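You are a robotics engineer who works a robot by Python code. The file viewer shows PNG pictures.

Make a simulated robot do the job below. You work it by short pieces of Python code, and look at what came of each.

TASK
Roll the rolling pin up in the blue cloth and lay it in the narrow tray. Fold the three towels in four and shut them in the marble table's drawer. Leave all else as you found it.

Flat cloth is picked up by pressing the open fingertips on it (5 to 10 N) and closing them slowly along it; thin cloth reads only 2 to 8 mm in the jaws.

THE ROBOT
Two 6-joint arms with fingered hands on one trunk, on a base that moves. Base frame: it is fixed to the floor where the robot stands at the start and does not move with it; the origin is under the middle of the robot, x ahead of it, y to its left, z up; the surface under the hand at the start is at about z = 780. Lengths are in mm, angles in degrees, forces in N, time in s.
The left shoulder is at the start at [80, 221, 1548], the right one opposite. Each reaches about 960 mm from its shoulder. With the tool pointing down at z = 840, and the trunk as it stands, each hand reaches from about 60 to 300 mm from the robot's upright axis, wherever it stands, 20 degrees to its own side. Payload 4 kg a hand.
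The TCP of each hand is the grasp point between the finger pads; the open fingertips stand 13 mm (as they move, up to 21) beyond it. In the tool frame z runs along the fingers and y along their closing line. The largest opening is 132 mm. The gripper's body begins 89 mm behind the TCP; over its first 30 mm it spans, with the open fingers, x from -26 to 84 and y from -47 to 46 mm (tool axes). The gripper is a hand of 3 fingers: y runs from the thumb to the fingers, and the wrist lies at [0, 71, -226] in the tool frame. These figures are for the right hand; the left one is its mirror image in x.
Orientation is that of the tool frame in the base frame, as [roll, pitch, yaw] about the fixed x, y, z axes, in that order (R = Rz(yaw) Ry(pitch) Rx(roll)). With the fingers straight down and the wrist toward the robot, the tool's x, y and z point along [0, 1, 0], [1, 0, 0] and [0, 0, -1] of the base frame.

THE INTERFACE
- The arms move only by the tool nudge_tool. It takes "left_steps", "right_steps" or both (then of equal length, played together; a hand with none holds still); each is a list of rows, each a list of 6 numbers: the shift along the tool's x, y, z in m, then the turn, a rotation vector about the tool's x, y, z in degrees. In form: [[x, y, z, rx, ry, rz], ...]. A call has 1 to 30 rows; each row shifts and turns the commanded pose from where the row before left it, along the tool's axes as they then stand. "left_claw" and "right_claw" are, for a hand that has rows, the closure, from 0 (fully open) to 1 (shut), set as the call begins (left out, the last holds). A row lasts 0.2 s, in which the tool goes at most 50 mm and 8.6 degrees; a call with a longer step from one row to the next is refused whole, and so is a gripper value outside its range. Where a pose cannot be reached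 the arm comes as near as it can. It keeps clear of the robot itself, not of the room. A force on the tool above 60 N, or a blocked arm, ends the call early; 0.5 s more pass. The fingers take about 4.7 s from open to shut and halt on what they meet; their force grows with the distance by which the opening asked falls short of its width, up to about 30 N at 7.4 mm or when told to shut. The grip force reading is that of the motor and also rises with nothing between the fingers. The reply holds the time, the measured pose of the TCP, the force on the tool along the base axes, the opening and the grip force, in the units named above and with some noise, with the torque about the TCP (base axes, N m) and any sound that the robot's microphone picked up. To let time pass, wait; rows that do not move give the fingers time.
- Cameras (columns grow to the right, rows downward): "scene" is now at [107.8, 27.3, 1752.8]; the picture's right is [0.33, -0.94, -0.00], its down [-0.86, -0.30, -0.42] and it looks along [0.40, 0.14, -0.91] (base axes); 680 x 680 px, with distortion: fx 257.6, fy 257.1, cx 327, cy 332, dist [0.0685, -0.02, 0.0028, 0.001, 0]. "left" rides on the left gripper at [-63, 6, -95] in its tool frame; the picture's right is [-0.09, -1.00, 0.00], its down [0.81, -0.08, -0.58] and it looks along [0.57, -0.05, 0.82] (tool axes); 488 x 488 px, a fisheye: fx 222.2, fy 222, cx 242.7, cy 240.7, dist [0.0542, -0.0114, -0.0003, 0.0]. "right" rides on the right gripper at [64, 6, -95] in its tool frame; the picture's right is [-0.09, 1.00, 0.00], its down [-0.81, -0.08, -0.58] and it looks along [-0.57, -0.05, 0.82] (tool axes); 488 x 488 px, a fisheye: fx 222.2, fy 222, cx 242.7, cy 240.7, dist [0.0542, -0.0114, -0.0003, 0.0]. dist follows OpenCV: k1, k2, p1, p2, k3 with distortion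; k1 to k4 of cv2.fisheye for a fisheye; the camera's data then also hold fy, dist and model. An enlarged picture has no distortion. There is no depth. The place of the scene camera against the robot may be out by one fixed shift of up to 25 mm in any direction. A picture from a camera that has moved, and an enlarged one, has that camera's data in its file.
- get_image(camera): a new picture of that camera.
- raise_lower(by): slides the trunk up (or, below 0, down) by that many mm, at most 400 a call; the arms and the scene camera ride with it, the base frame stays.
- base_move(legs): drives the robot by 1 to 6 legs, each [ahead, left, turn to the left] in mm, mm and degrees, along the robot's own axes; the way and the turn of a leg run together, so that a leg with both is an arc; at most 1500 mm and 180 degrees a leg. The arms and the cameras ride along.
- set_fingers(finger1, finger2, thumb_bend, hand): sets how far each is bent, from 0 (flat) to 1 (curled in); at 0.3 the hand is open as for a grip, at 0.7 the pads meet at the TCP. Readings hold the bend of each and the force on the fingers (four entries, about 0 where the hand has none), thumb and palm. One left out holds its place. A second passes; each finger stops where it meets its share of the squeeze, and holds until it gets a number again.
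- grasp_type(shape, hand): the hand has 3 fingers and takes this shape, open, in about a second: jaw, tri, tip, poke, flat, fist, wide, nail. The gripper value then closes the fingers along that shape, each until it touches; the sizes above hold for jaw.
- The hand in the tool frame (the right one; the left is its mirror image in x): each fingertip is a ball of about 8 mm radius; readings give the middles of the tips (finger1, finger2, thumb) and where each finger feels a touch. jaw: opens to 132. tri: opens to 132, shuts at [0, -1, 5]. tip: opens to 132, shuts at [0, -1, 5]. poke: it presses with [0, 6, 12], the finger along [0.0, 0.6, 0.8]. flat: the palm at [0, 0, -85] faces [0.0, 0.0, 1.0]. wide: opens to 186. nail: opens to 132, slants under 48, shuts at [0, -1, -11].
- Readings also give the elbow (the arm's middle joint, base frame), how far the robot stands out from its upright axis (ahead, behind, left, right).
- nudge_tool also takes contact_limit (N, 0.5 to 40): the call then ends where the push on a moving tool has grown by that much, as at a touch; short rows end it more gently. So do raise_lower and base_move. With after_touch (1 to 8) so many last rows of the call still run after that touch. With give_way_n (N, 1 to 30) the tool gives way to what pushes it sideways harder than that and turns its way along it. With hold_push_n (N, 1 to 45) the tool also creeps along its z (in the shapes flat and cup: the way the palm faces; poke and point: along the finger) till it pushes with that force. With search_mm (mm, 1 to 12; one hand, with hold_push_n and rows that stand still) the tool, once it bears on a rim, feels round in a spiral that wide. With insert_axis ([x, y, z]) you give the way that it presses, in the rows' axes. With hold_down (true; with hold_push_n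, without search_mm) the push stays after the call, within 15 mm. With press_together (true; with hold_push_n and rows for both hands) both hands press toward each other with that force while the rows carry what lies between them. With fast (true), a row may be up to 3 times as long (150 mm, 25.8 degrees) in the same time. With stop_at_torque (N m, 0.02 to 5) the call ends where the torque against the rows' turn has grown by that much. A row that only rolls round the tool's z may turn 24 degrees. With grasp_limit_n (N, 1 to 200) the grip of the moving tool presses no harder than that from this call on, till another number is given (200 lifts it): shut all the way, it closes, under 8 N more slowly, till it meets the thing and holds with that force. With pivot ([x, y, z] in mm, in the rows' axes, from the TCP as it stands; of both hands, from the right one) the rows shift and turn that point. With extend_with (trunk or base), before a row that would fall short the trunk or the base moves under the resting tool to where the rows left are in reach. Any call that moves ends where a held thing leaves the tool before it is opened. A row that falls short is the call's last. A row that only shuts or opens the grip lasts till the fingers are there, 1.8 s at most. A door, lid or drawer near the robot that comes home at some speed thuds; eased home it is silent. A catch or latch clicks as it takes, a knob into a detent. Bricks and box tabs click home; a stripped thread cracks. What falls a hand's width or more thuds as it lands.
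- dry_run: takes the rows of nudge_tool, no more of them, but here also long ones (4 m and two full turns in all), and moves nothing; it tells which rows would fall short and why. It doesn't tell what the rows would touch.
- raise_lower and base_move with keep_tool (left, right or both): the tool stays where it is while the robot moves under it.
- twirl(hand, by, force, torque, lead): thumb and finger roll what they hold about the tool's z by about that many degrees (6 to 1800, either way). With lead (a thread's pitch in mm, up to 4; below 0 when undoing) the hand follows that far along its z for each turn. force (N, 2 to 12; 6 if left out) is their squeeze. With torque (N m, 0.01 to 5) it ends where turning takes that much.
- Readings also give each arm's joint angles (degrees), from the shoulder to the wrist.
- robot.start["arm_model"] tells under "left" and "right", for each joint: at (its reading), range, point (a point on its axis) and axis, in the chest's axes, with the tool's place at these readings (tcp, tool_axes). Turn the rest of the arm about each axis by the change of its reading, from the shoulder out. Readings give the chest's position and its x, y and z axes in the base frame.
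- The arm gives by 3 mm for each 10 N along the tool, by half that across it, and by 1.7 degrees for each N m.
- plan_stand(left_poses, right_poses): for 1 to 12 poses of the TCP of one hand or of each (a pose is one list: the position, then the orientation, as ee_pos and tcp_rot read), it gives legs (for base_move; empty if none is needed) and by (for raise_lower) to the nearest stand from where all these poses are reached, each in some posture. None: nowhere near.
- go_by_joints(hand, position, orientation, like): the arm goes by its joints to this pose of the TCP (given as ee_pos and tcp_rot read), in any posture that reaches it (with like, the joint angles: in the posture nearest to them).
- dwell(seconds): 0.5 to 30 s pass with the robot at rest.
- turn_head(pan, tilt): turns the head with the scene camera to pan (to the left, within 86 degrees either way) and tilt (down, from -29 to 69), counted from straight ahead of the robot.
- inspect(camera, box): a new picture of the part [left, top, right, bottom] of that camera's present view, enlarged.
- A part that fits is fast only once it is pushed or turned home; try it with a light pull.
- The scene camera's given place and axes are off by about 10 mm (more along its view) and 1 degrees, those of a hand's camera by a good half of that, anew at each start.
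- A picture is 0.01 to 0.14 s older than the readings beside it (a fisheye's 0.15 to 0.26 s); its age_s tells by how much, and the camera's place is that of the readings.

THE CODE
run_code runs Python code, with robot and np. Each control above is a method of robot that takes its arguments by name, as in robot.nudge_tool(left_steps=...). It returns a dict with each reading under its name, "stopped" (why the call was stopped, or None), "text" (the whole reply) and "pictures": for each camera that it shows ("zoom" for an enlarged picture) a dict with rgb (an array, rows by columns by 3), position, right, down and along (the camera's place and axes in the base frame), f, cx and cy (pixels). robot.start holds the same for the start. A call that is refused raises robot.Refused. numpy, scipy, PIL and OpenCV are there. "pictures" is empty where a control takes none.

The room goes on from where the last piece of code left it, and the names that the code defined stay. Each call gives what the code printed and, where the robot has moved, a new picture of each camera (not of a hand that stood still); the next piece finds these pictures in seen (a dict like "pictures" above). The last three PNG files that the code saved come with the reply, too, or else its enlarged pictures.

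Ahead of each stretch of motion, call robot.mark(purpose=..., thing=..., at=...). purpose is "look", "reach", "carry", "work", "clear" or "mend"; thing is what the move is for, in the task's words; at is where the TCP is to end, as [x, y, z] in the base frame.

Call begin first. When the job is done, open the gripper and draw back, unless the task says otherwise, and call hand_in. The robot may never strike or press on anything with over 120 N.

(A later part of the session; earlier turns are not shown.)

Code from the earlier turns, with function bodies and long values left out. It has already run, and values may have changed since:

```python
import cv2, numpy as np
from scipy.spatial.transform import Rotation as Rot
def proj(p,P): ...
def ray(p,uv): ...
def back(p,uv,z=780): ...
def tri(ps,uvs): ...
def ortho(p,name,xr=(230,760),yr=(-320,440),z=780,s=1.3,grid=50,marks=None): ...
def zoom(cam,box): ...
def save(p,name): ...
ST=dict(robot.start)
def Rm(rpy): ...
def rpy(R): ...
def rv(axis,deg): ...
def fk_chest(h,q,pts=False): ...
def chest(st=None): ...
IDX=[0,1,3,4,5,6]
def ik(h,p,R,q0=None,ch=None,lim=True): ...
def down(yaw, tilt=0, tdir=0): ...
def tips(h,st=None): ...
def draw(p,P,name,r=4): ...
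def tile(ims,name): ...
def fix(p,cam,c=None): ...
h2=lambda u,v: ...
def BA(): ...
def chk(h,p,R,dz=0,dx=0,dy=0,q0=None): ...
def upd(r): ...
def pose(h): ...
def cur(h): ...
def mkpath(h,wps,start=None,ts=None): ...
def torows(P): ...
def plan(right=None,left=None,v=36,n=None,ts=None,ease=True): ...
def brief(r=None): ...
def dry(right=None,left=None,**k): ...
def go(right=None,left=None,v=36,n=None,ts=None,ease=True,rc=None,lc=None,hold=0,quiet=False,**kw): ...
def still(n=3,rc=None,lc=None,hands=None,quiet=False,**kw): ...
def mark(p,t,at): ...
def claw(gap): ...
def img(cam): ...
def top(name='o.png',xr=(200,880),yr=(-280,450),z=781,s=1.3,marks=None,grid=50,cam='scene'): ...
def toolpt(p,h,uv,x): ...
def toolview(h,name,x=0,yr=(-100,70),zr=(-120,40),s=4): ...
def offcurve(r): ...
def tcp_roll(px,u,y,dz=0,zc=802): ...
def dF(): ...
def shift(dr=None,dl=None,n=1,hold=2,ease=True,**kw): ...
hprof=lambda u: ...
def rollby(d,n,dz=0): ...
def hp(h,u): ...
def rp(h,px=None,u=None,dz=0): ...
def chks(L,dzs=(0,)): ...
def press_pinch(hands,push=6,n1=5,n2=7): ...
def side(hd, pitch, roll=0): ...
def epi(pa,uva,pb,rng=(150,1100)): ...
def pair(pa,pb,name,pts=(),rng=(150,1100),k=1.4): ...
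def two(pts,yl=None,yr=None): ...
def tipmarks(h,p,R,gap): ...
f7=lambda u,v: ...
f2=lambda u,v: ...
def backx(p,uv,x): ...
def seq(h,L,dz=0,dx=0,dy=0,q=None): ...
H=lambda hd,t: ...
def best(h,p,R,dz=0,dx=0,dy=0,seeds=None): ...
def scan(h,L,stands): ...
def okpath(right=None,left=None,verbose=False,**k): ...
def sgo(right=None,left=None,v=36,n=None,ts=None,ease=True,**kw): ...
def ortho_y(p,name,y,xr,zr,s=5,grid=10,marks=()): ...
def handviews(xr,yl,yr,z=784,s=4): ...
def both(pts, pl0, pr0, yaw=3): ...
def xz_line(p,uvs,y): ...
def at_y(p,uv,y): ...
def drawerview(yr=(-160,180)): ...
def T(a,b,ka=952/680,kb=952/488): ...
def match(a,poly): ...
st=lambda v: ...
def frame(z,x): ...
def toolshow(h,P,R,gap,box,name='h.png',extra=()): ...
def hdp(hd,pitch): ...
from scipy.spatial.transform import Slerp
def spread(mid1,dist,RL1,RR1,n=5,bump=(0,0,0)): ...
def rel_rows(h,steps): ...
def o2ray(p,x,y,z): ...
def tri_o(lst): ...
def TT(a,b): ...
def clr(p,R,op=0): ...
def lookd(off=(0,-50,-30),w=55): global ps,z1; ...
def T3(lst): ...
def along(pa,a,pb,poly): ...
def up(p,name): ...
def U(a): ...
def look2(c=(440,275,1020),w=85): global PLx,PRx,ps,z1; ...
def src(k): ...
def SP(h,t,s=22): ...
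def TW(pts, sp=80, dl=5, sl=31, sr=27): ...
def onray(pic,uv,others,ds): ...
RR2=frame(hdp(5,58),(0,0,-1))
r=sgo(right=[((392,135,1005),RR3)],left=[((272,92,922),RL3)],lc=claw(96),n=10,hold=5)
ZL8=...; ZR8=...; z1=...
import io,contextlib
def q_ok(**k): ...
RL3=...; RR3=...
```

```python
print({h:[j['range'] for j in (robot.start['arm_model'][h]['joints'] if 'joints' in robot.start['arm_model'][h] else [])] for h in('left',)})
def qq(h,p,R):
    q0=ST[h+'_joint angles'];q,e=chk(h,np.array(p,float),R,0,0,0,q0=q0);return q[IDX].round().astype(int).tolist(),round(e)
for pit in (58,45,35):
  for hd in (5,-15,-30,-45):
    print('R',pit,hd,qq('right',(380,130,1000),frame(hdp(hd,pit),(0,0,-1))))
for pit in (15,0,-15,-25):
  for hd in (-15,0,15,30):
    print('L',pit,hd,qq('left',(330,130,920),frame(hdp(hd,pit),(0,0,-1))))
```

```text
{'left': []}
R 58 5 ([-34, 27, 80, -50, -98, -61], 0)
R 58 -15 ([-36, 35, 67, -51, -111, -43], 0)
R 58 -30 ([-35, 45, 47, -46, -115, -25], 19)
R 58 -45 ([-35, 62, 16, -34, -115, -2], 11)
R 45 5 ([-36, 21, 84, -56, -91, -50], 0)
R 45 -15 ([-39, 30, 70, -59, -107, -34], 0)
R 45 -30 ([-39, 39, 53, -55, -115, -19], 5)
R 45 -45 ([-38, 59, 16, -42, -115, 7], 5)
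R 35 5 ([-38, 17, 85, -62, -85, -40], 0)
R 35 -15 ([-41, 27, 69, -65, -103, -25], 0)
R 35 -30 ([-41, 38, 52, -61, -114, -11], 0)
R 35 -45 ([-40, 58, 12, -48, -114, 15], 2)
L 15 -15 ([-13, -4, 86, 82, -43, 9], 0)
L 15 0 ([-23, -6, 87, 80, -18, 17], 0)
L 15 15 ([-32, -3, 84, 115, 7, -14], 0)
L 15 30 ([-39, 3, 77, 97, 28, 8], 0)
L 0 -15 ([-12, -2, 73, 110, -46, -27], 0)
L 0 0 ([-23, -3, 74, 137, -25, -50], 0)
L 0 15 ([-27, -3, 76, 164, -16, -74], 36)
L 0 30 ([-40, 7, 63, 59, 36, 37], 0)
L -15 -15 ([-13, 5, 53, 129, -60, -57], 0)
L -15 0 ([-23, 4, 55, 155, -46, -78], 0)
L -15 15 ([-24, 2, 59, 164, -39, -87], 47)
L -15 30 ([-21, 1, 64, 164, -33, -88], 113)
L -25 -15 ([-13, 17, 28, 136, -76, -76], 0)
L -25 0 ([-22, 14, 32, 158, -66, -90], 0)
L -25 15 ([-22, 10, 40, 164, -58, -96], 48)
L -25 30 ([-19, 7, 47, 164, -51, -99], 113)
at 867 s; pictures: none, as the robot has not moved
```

```python
RR3=frame(hdp(-19,56),(0,0,-1));RL3=frame(hdp(28,24),(0,0,-1))
P=np.array([395,135,1005.]);m=P+rv([0,0,1],-24)@[-45,-43,-86];d=RL3[:,2];print(m.round())
pre=m-52*d+[0,0,6]
mark('mend','orange towel',[float(v) for v in pre.round()])
print([qq('left',pre,frame(hdp(h,24),(0,0,-1))) for h in(-10,0,10,20,28)])
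r=sgo(right=[((P+pose('right')[0])/2,frame(hdp(-7,57),(0,0,-1))),(P,RR3)],left=[((272,160,936),frame(hdp(-4,24),(0,0,-1))),(pre,RL3)],ts=[.45,1.],lc=claw(96),n=13,hold=5)
if r:
    ps=fix(img('scene'),'scene');u=proj(ps,[(370,120,920)])[0];w=36
    z1=fix(zoom('scene',[int(u[0]-w),int(u[1]-w),int(u[0]+w),int(u[1]+w)]),'scene');up(z1,'z.png')
    pl=fix(img('left'),'left');u=proj(pl,[m+[10,5,5]])[0];print(u,pl['position'])
    ZL8=fix(zoom('left',[int(u[0]-100),max(0,int(u[1]-100)),int(u[0]+100),max(0,int(u[1]-100))+200]),'left');up(ZL8,'h.png');ZR8=fix(zoom('right',[110,20,380,290]),'right');up(ZR8,'r.png')
```

```text
[336. 114. 919.]
[([-24, -8, 99, 54, -35, 47], 0), ([-30, -8, 99, 31, -23, 73], 0), ([-37, -6, 97, 164, 20, -58], 5), ([-41, -3, 94, 137, 27, -29], 0), ([-45, 1, 90, 125, 35, -14], 0)]
R [394.9, 134.5, 1005.0] [179.9, 33.7, 160.8] F [0.4, -1.3, 2.0] gap 0.0 ff 12.2 q [-36, 38, 61, -51, -112, -38]
L [294.5, 91.3, 945.8] [179.5, 66.2, -152.6] F [1.4, 0.2, 2.6] gap 96.6 ff 0.0 q [-45, 1, 91, -56, -35, 166]
t 870.8 base [-278.9, 107.0, -0.1] chest z 1443.9 ["left joints allow a turn about the tool's z of: [40.0, 0.0]", "right joints allow a turn about the tool's z of: [10.0, -40.0]"]
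[238.4 178.7] [ 235.9   62.3 1040.2]
at 871 s; pictures: scene, right, left, z.png, h.png, r.png
```

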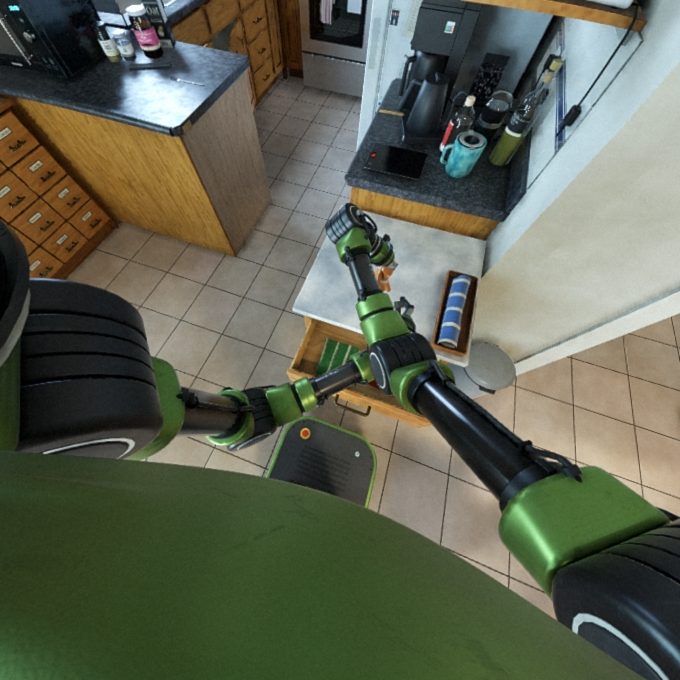

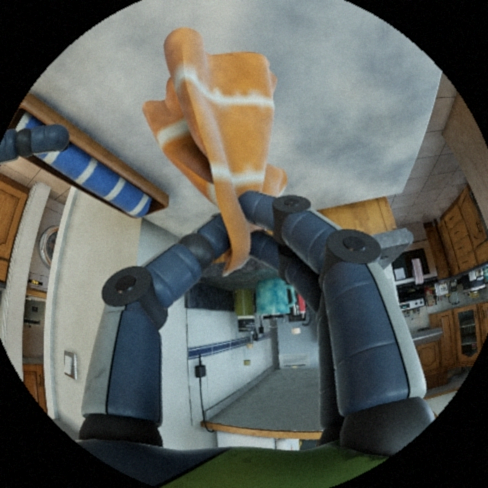

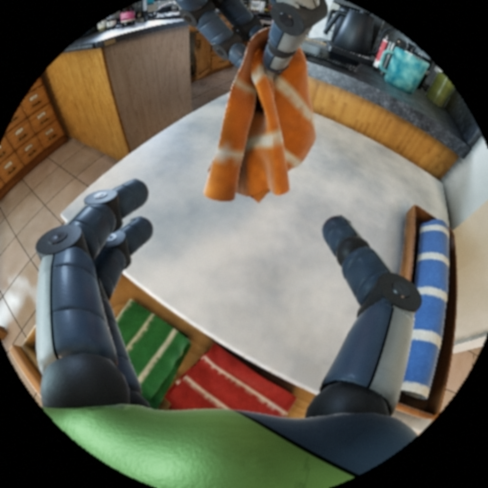

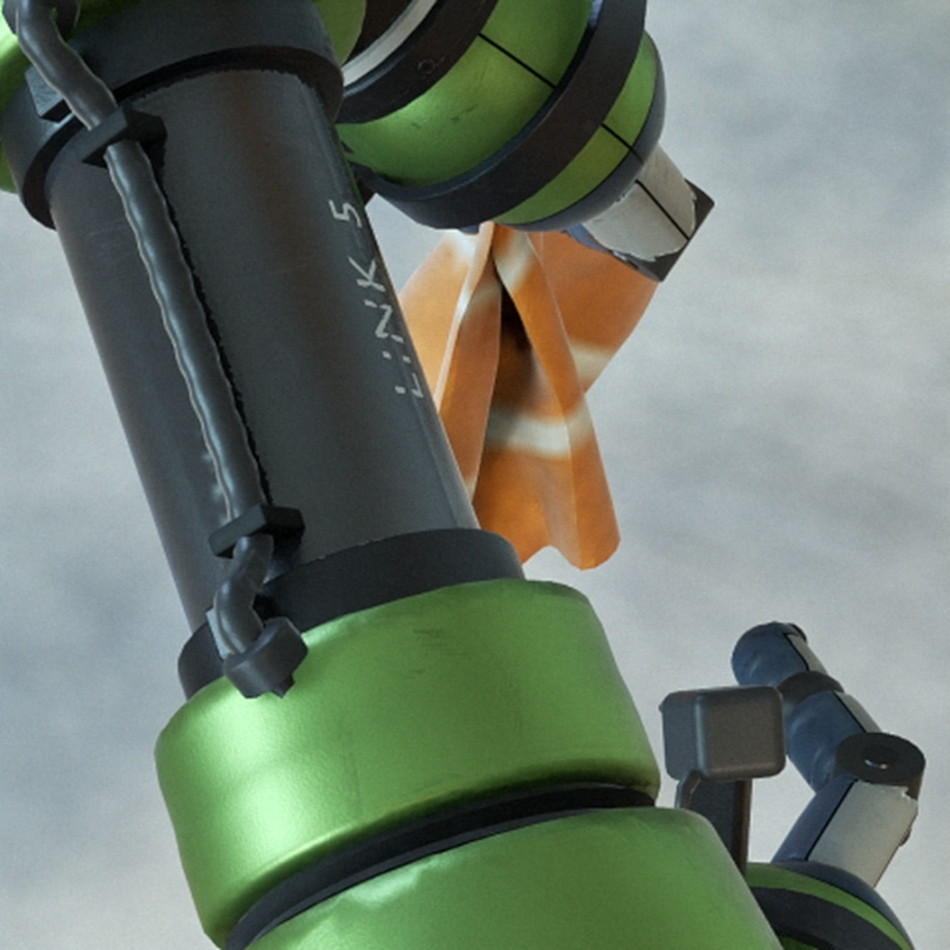

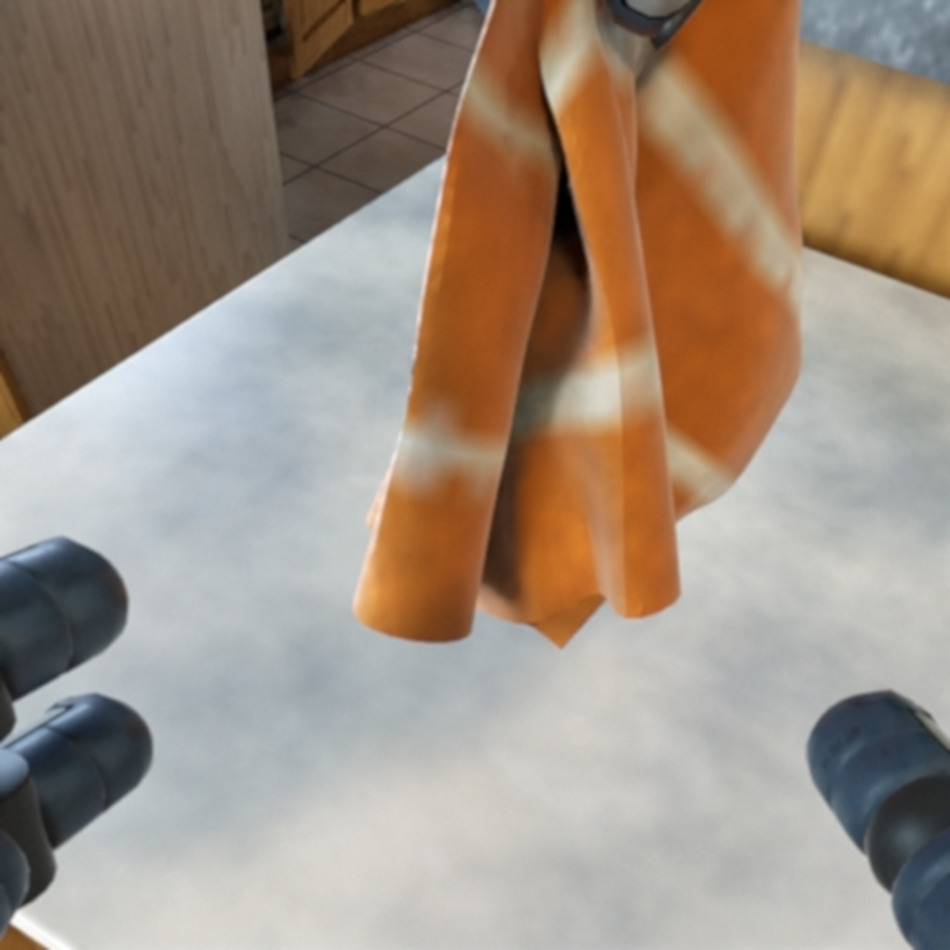

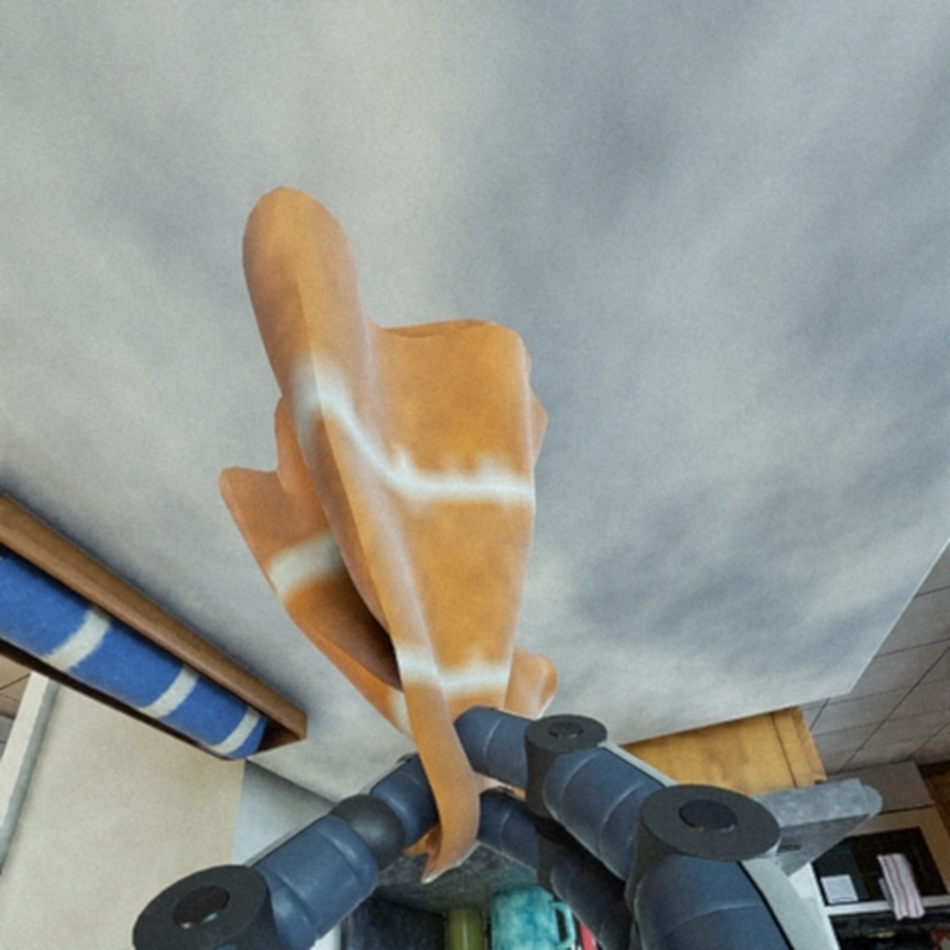

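```python
pL,RL=pose('left')
for n,l in [('top end',[(ZL8,(395,633)),(ZR8,(283,188))]),('top s2',[(ZL8,(408,448)),(ZR8,(315,392))]),('low end',[(ZL8,(635,615)),(ZR8,(226,468)),(z1,(588,568))]),('low s2',[(ZL8,(622,385)),(ZR8,(272,578)),(z1,(570,432))]),('low s1',[(ZL8,(555,80)),(ZR8,(400,712)),(z1,(505,275))]),('ply3 bulge',[(ZL8,(500,612)),(ZR8,(278,402))])]:
    X,e=T3(l);print(n,X,e,(RL.T@(X-pL)).round())
print('right pinch',(RL.T@(pose('right')[0]-pL)).round())
pR,RR_=pose('right')
for n,t in (('thumb tip',(0,-9,4)),('thumb mid',(0,-32,-22)),('thumb knuckle',(0,-50,-48)),('cam',(64,6,-95)),('body',(0,0,-100))): print(n,(RL.T@(pR+RR_@np.array(t)-pL)).round())
```

```text
top end [329.8 133.3 904.9] [3.4, 3.4] [17. 20. 63.]
top s2 [341.4 134.1 944.2] [0.6, 0.6] [-23.  16.  57.]
low end [356.   88.8 915.2] [1.3, 1.8, 0.8] [  6. -31.  61.]
low s2 [362.4 104.3 956.6] [0.9, 1.7, 0.9] [-37. -20.  56.]
low s1 [377.5 130.1 989.8] [0.7, 1.7, 1.1] [-77.  -4.  66.]
ply3 bulge [348.6 113.4 910.9] [2.1, 2.1] [ 8. -6. 67.]
right pinch [-98.  -9.  76.]
thumb tip [-93. -16.  72.]
thumb mid [-102.  -21.   39.]
thumb knuckle [-113.  -23.   10.]
cam [-110.   73.   -4.]
body [-159.   32.    8.]
at 871 s; pictures: none, as the robot has not moved
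```

```python
tipP=pL+RL@[-11,-5,78];print(tipP.round(1))
for hd,pit in ((28,24),(28,16),(24,16),(24,10),(20,12),(28,8),(32,4)):
    R=frame(hdp(hd,pit),(0,0,-1));P=tipP-R@[0,0,4.5]
    print(hd,pit,q_ok(left=[(P-35*R[:,2],R),(P,R)],n=10),qq('left',P,R))
```

```text
[363.8 122.4 924.4]
28 24 True ([-35, 6, 80, -52, -25, 162], 0)
28 16 False ([-36, 6, 78, -68, -23, 172], 13)
24 16 False ([-35, 4, 79, -68, -18, 172], 6)
24 10 False ([-35, 4, 79, -73, -17, 172], 26)
20 12 False ([-33, 3, 80, -72, -12, 172], 14)
28 8 False ([-36, 5, 79, -73, -22, 172], 39)
32 4 False ([-37, 6, 78, -76, -27, 172], 56)
at 871 s; pictures: scene
```

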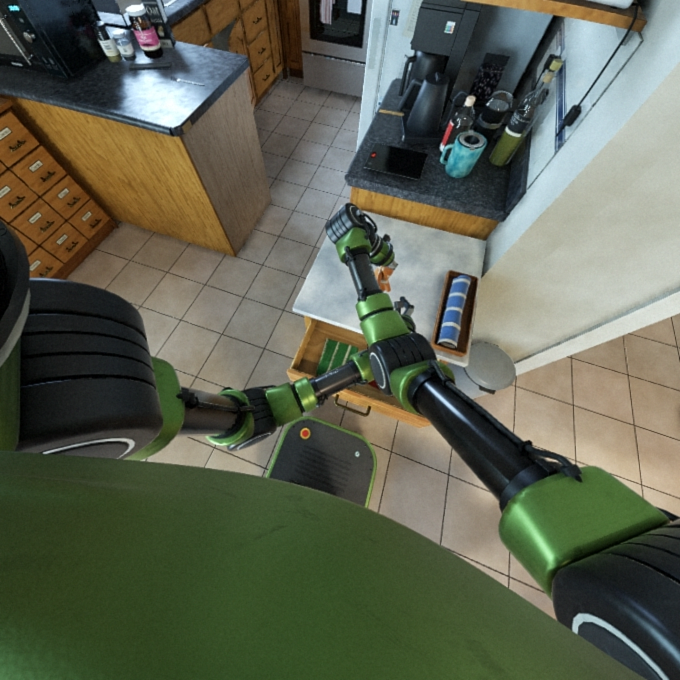

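```python
def epi_match(p1,uv,p2,poly,ds=np.arange(100,260,.5)):
    X=np.array(onray(p1,uv,None,ds));u=proj(p2,X)*950/p2['rgb'].shape[1]
    Q=np.concatenate([np.linspace(poly[i],poly[i+1],40) for i in range(len(poly)-1)])
    D=np.linalg.norm(u[:,None]-Q[None],axis=2).min(1);k=D.argmin();return X[k],D[k]
sc=[(487,432),(520,438),(550,440),(570,432),(588,412)];rr=[(272,580),(300,562),(338,546)]
for uv in [(520,415),(550,402),(580,395),(605,390),(625,384),(652,375)]:
    a,da=epi_match(ZL8,uv,z1,sc);b,db=epi_match(ZL8,uv,ZR8,rr)
    print(uv,(RL.T@(a-pL)).round(),round(da),(RL.T@(b-pL)).round(),round(db))
sc=[(505,570),(530,556),(551,545),(562,562),(585,570),(610,560),(620,540)];rr=[(220,480),(228,467),(255,469),(275,470),(276,430),(278,402)]
for uv in [(480,607),(520,622),(560,612),(603,597),(615,613),(640,617),(675,598)]:
    a,da=epi_match(ZL8,uv,z1,sc);b,db=epi_match(ZL8,uv,ZR8,rr)
    print('end',uv,(RL.T@(a-pL)).round(),round(da),(RL.T@(b-pL)).round(),round(db))
up(zoom('left',[195,95,305,205]),'h.png')
```

```text
(520, 415) [-28.  -4.  72.] 8 [-28.  -4.  71.] 26
(550, 402) [-32.  -9.  64.] 0 [-31. -10.  71.] 0
(580, 395) [-35. -14.  57.] 0 [-35. -14.  61.] 0
(605, 390) [-37. -18.  55.] 0 [-37. -18.  56.] 1
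(625, 384) [-38. -21.  55.] 0 [-38. -21.  55.] 12
(652, 375) [-39. -26.  60.] 0 [-40. -25.  56.] 30
end (480, 607) [-1.  0. 42.] 33 [ 9.  0. 68.] 39
end (520, 622) [10. -8. 63.] 19 [13. -9. 71.] 9
end (560, 612) [ 11. -18.  73.] 0 [ 11. -17.  72.] 1
end (603, 597) [ -1. -23.  53.] 0 [  1. -24.  58.] 1
end (615, 613) [  5. -27.  61.] 0 [  5. -27.  60.] 0
end (640, 617) [  4. -32.  58.] 0 [  5. -32.  59.] 3
end (675, 598) [  1. -39.  62.] 0 [ -0. -38.  58.] 35
at 871 s; pictures: h.png
```

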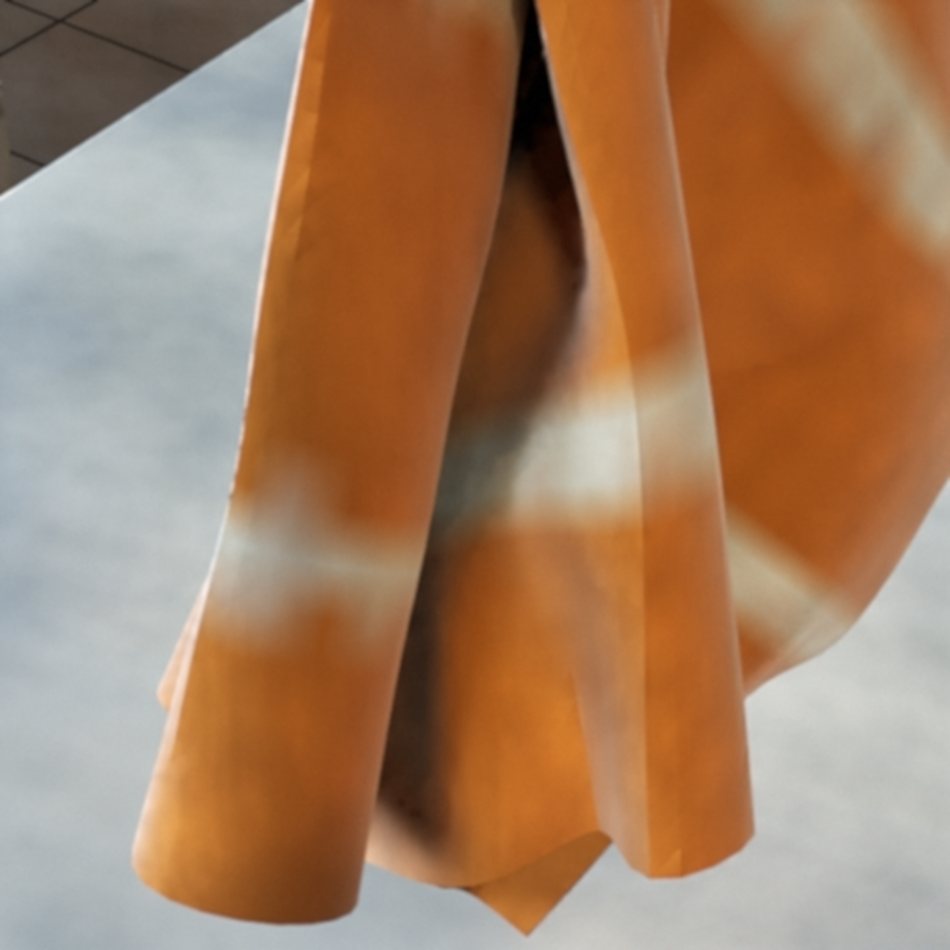

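```python
P=pL+RL@[-15,-5,68];mark('mend','orange towel',[float(v) for v in P.round()])
r=sgo(left=[(P,RL)],n=6,hold=1,contact_limit=6)
if r and not r['stopped']:
    r=still(14,lc=claw(22))
    ZL9=fix(zoom('left',[160,110,330,280]),'left');up(ZL9,'h.png');ZR9=fix(zoom('right',[110,20,330,240]),'right');up(ZR9,'r.png')
```

```text
R [395.0, 134.6, 1005.0] [179.9, 33.7, 160.8] F [0.1, -1.0, 1.7] gap 0.0 ff 12.0 q [-36, 38, 61, -51, -113, -38]
L [357.1, 118.4, 932.5] [179.8, 66.2, -152.4] F [1.2, 0.0, 3.2] gap 96.6 ff 0.1 q [-36, 6, 83, -51, -26, 161]
t 874.2 base [-278.9, 107.0, -0.1] chest z 1443.9 ["left joints allow a turn about the tool's z of: [50.0, 0.0]"]
R [394.9, 134.6, 1005.1] [179.9, 33.7, 160.8] F [0.3, -1.3, 1.9] gap 0.0 ff 12.3 q [-36, 38, 61, -51, -113, -38]
L [356.9, 118.7, 932.4] [179.5, 66.2, -152.6] F [1.2, 0.2, 3.1] gap 14.7 ff 0.2 q [-36, 6, 83, -51, -26, 161]
t 878.2 base [-278.9, 107.0, -0.1] chest z 1443.9 ["left joints allow a turn about the tool's z of: [50.0, 0.0]"]
at 878 s; pictures: scene, left, h.png, r.png
```

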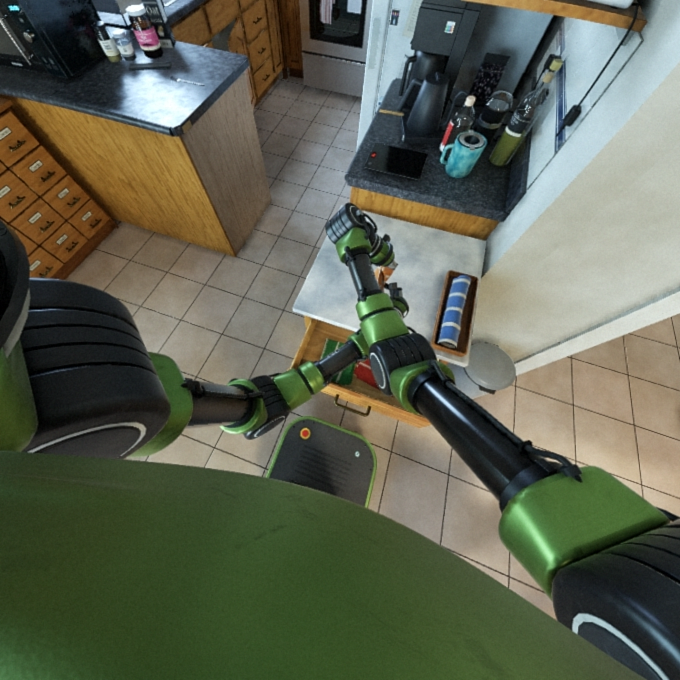

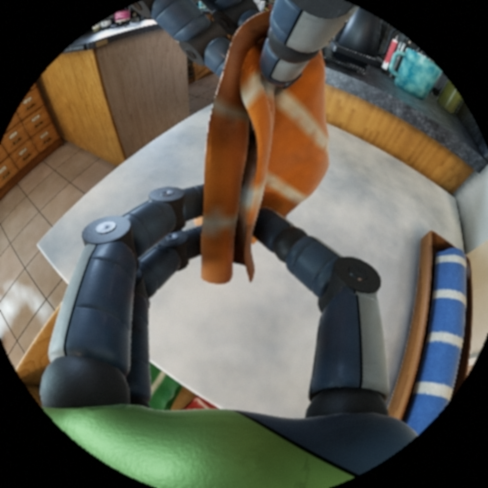

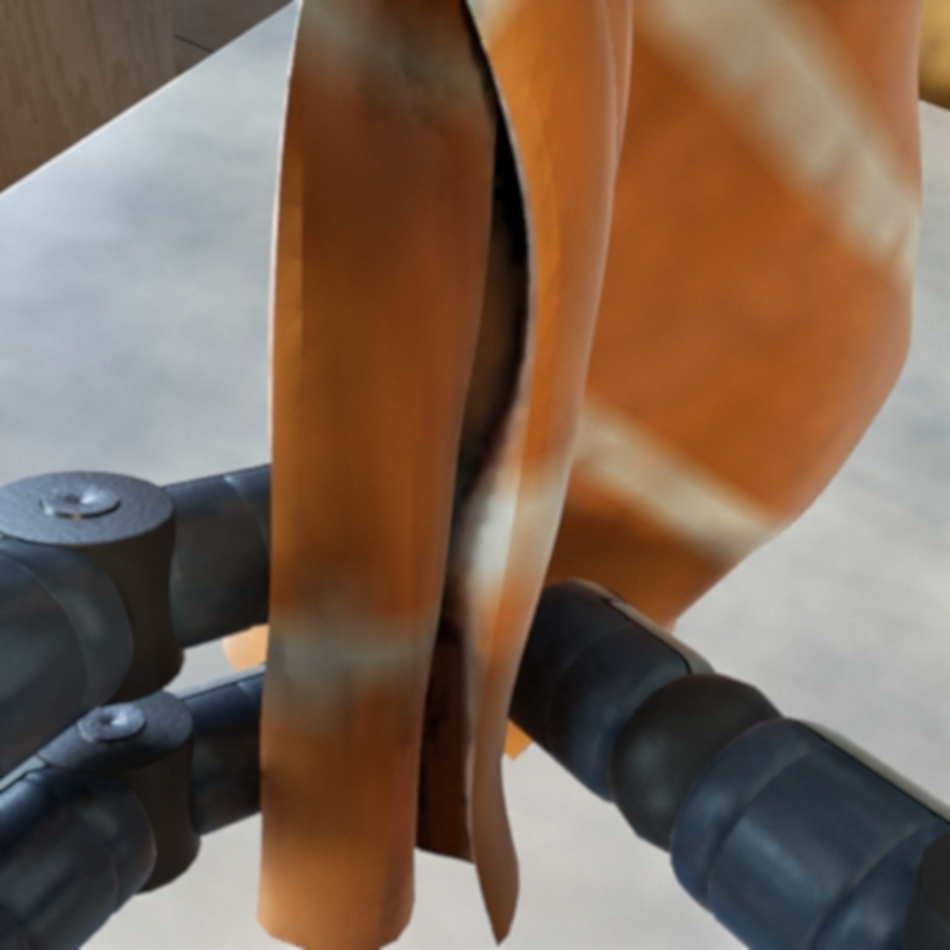

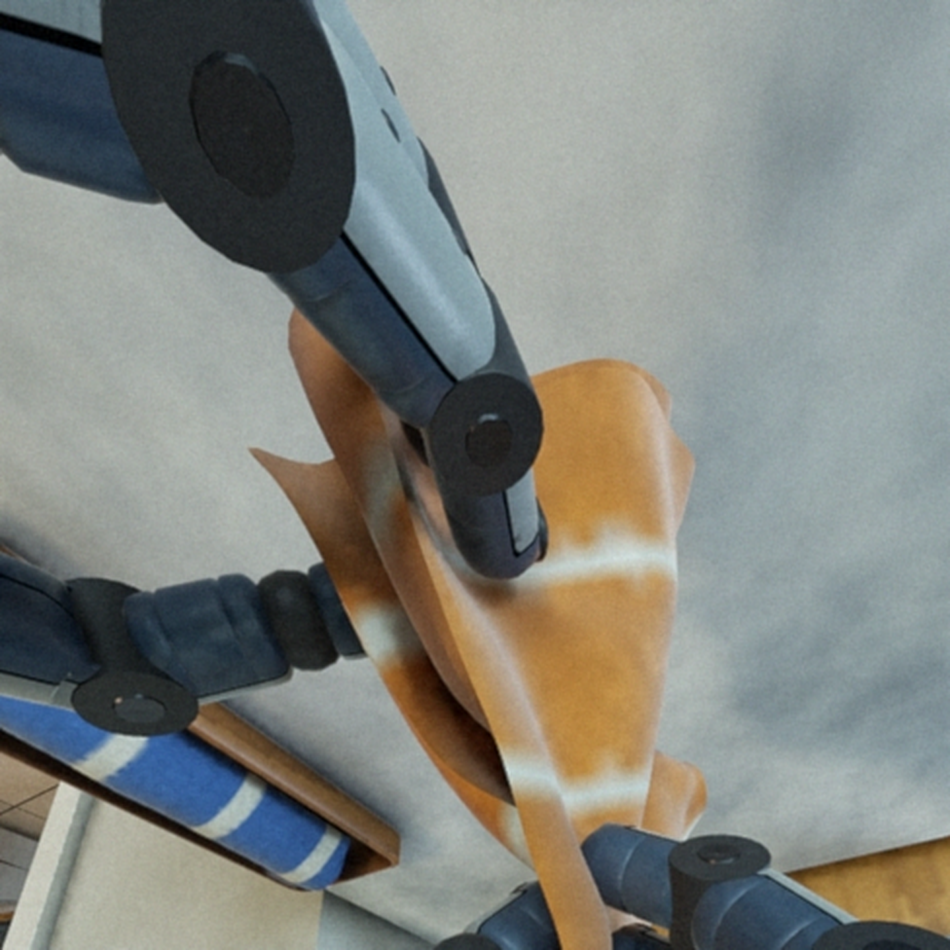

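```python
r=still(6,lc=1.0,grasp_limit_n=12);print(ST['left_fingertips'])
def blobs(h,p,R):
    s=1 if h=='right' else -1
    B=[((64*s,6,-95),21),((42*s,6,-100),10),((55*s,6,-125),10),((0,0,-105),44),((0,0,-145),42),((0,-50,-48),13),((0,-35,-80),14),((0,-30,-22),10),((12,50,-48),13),((-12,50,-48),13),((12,35,-80),13),((-12,35,-80),13),((0,30,-190),45),((0,71,-226),52)]
    return np.array([np.array(p)+R@np.array(c,float) for c,_ in B]),np.array([r_ for _,r_ in B])
def hclr(L,R_):
    a,ra=blobs('left',*L);b,rb=blobs('right',*R_);return (np.linalg.norm(a[:,None]-b[None],axis=2)-ra[:,None]-rb[None]).min()
pR0,RR0=pose('right');pL0,RL0=pose('left');tp=np.array([0,0,4.5])
d0=(pL0+RL0@tp)-(pR0+RR0@tp);L0=np.linalg.norm(d0);print(L0,hclr((pL0,RL0),(pR0,RR0)))
RRf=SP('right',38,27);RLf=SP('left',66,5);pRf=np.array([385,140,985.])
sR=Slerp([0,1],Rot.from_matrix([RR0,RRf]))
relL=Slerp([0,1],Rot.from_matrix([RR0.T@RL0,RRf.T@RLf]));dr0=RR0.T@d0;drf=RRf.T@np.array([0,L0,0])
print(dr0.round(),drf.round())
WR=[];WL=[]
for s in np.linspace(0,1,9)[1:]:
    R=sR(s).as_matrix();p=pR0+(pRf-pR0)*s;dd=dr0*(1-s)+drf*s;dd*=L0/np.linalg.norm(dd)
    Rl=R@relL(s).as_matrix();pl_=p+R@tp+R@dd-Rl@tp
    WR.append((p,R));WL.append((pl_,Rl));print(round(s,2),pl_.round(),round(hclr(WL[-1],WR[-1])))
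print(okpath(right=WR,left=WL,ts=list(np.linspace(0,1,9)[1:]),v=20))
```

```text
R [394.9, 134.6, 1005.0] [179.9, 33.7, 160.9] F [0.2, -1.5, 1.9] gap 0.0 ff 12.0 q [-36, 38, 61, -51, -113, -38]
L [357.0, 118.7, 932.4] [179.5, 66.2, -152.6] F [1.2, 0.1, 3.2] gap 10.5 ff 11.4 q [-36, 6, 83, -51, -26, 161]
t 879.8 base [-278.9, 107.0, -0.1] chest z 1443.9 ["left joints allow a turn about the tool's z of: [50.0, 0.0]"]
[[-11.7, 9.8, 3.0], [11.6, 10.5, 3.8], [-0.3, -8.2, 1.1]]
80.67913147954961 21.28802253738013
[ 64. -24.  42.] [72. -0. 37.]
0.12 [354. 137. 929.] 23
0.25 [353. 156. 929.] 24
0.38 [354. 174. 933.] 26
0.5 [357. 189. 939.] 26
0.62 [362. 203. 948.] 24
0.75 [368. 213. 959.] 21
0.88 [375. 220. 971.] 18
1.0 [383. 223. 984.] 14
True
at 880 s; pictures: scene, left
```

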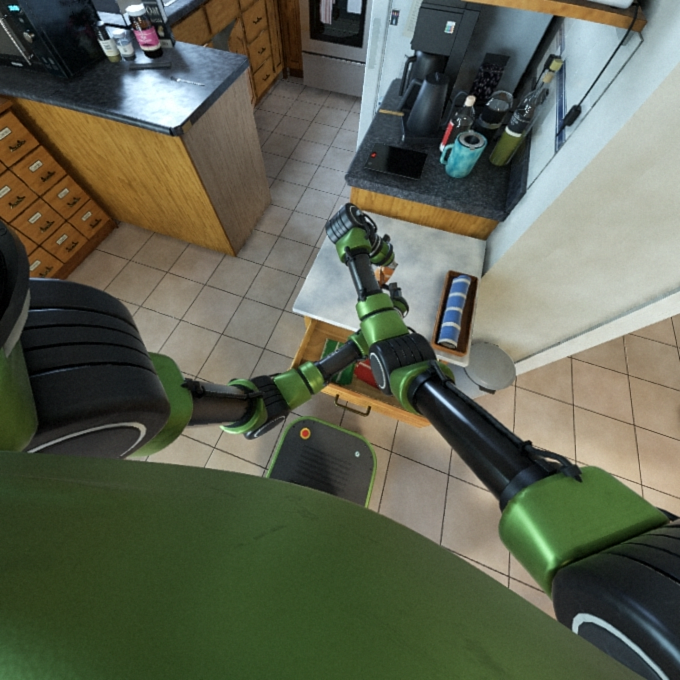

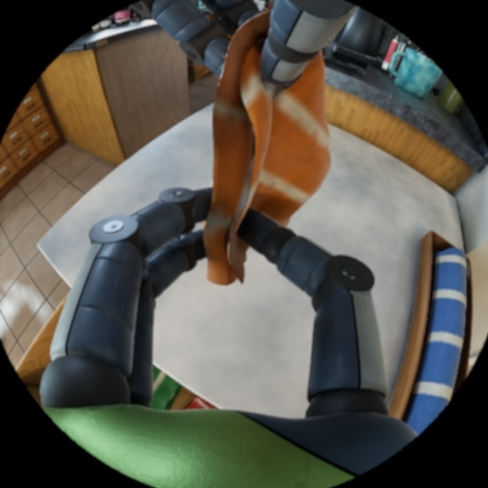

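```python
mark('mend','orange towel',[383,223,984])
r=sgo(right=WR,left=WL,ts=list(np.linspace(0,1,9)[1:]),v=20,hold=5)
if r:
    print(ST['left_fingertips'],ST['right_fingertips'])
    ps=fix(img('scene'),'scene');u=proj(ps,[(400,181,910)])[0];w=32
    z1=fix(zoom('scene',[int(u[0]-w),int(u[1]-w),int(u[0]+w),int(u[1]+w)]),'scene');up(z1,'z.png')
    ZL6=fix(zoom('left',[190,90,420,320]),'left');up(ZL6,'h.png');ZR6=fix(zoom('right',[90,60,330,300]),'right');up(ZR6,'r.png')
```

```text
right off by [ 3.6 -1.2 -2.1]
R [388.6, 138.8, 982.9] [139.5, -16.4, 110.4] F [0.2, -0.6, 1.9] gap 0.0 ff 11.5 q [-17, 27, 81, 17, -107, 2]
L [382.6, 222.8, 983.2] [114.1, 2.4, 85.7] F [1.2, -1.3, 1.6] gap 10.5 ff 12.1 q [-12, 5, 103, -1, -82, 8]
t 889.3 base [-278.9, 107.0, -0.1] chest z 1443.9 ["left joints allow a turn about the tool's z of: [180.0, -150.0]", "right joints allow a turn about the tool's z of: [160.0, -170.0]"]
[[-12.4, 8.5, 3.1], [12.0, 9.2, 2.6], [-0.3, -8.2, 1.1]] [[12.5, 7.1, 6.9], [-12.3, 8.7, 5.8], [-0.2, -7.8, 5.1]]
at 892 s; pictures: scene, right, left, z.png, h.png, r.png
```

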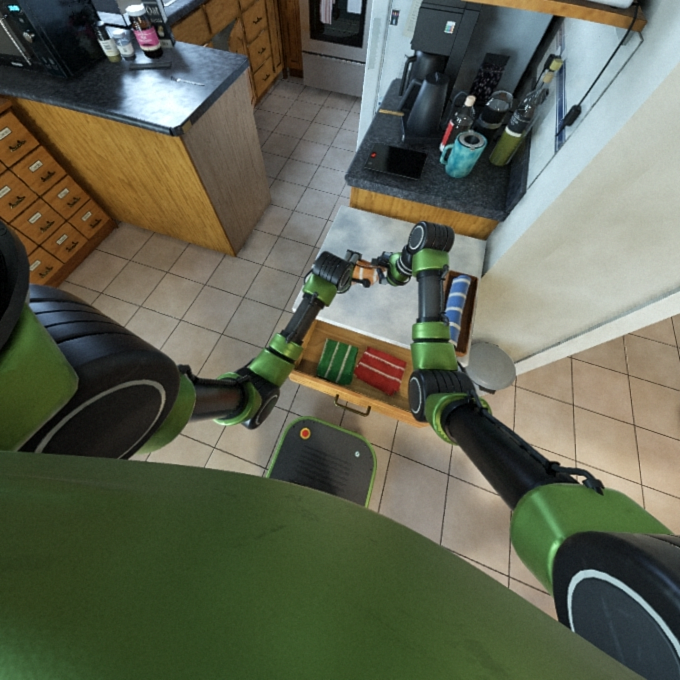

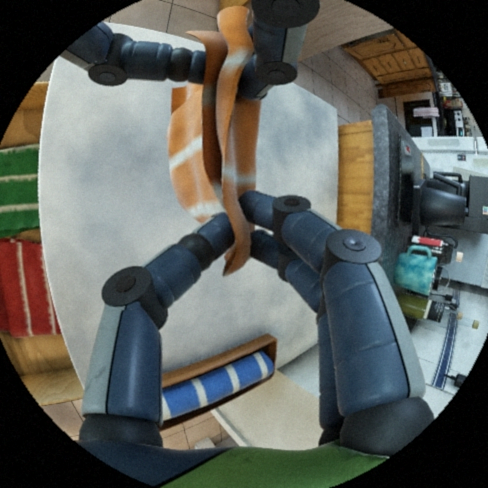

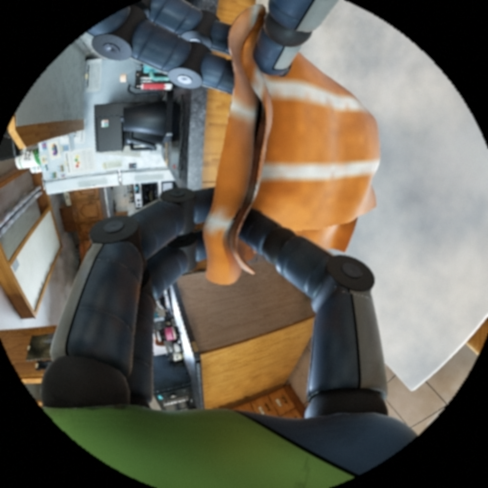

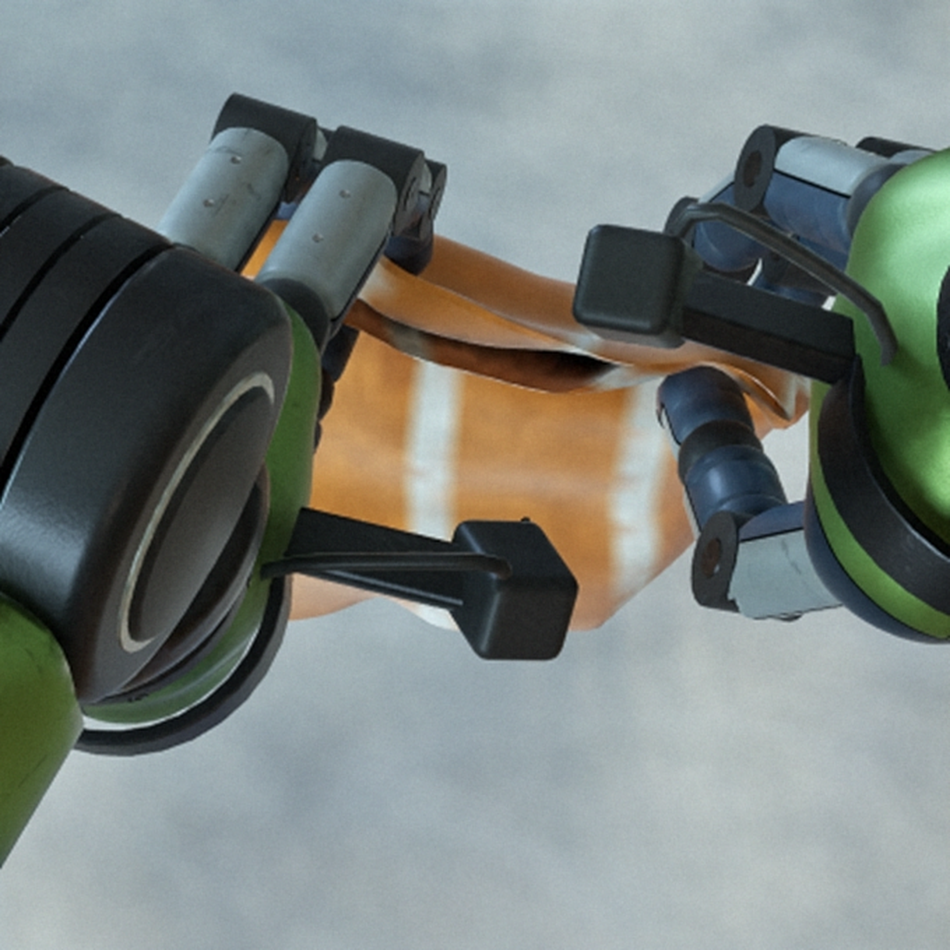

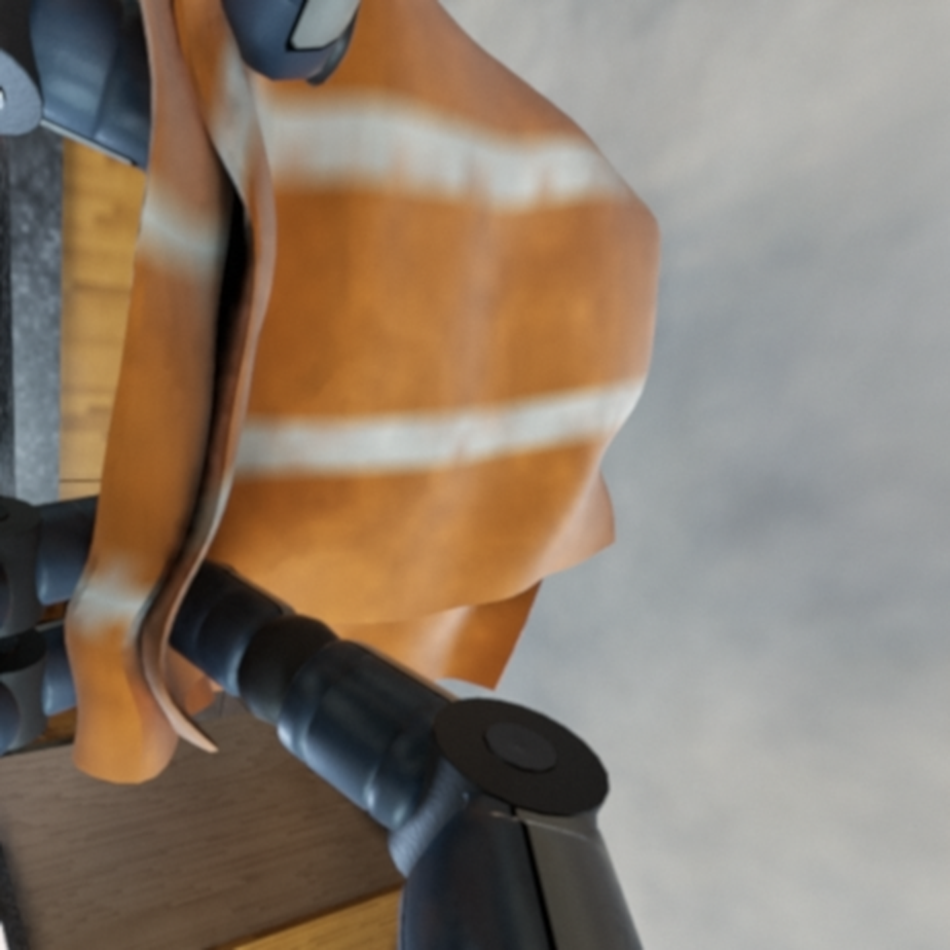

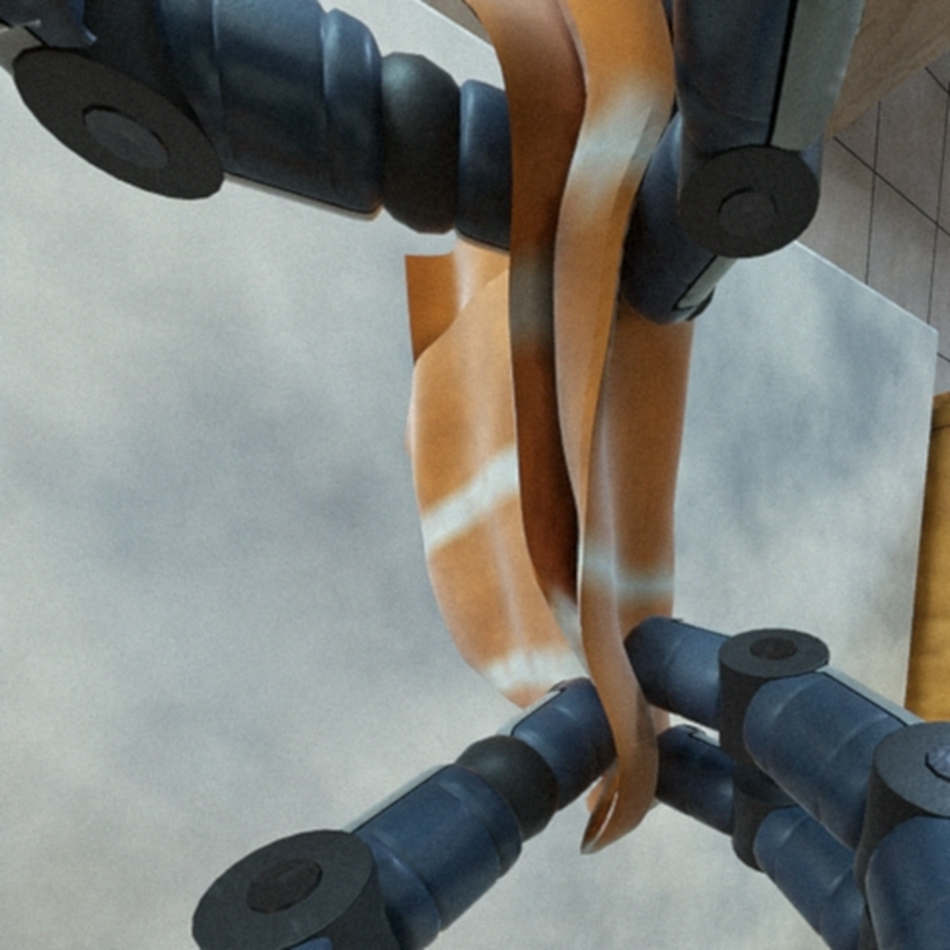

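```python
for n,l in [('p4 corner',[(ZL6,(612,543)),(ZR6,(415,365))]),('p4 s2 low',[(ZL6,(640,388)),(ZR6,(426,540)),(z1,(432,624))]),('p4 s1 low',[(ZL6,(615,180)),(ZR6,(482,678)),(z1,(615,598))]),('p4 nose',[(ZL6,(657,235)),(z1,(595,628))])]:
    print(n,T3(l))
for z in (830,845,860): print(z,back(ZR6,[np.array((407,256))*ZR6['rgb'].shape[1]/950],z).round())
up(zoom('left',[230,40,400,210]),'h.png')
u=proj(ps,[(400,150,900)])[0];w=18
up(zoom('scene',[int(u[0]-w),int(u[1]-w),int(u[0]+w),int(u[1]+w)]),'z.png')
```

```text
p4 corner (array([383. , 224.9, 874.1]), [12.1, 12.1])
p4 s2 low (array([397.3, 186.8, 851.9]), [3.2, 3.6, 0.6])
p4 s1 low (array([409.8, 144.1, 868.3]), [1.3, 1.3, 2.5])
p4 nose (array([421.7, 149.3, 832.7]), [1.0, 1.0])
830 [[404. 290. 830.]]
845 [[399. 281. 845.]]
860 [[394. 273. 860.]]
at 892 s; pictures: h.png, z.png
```

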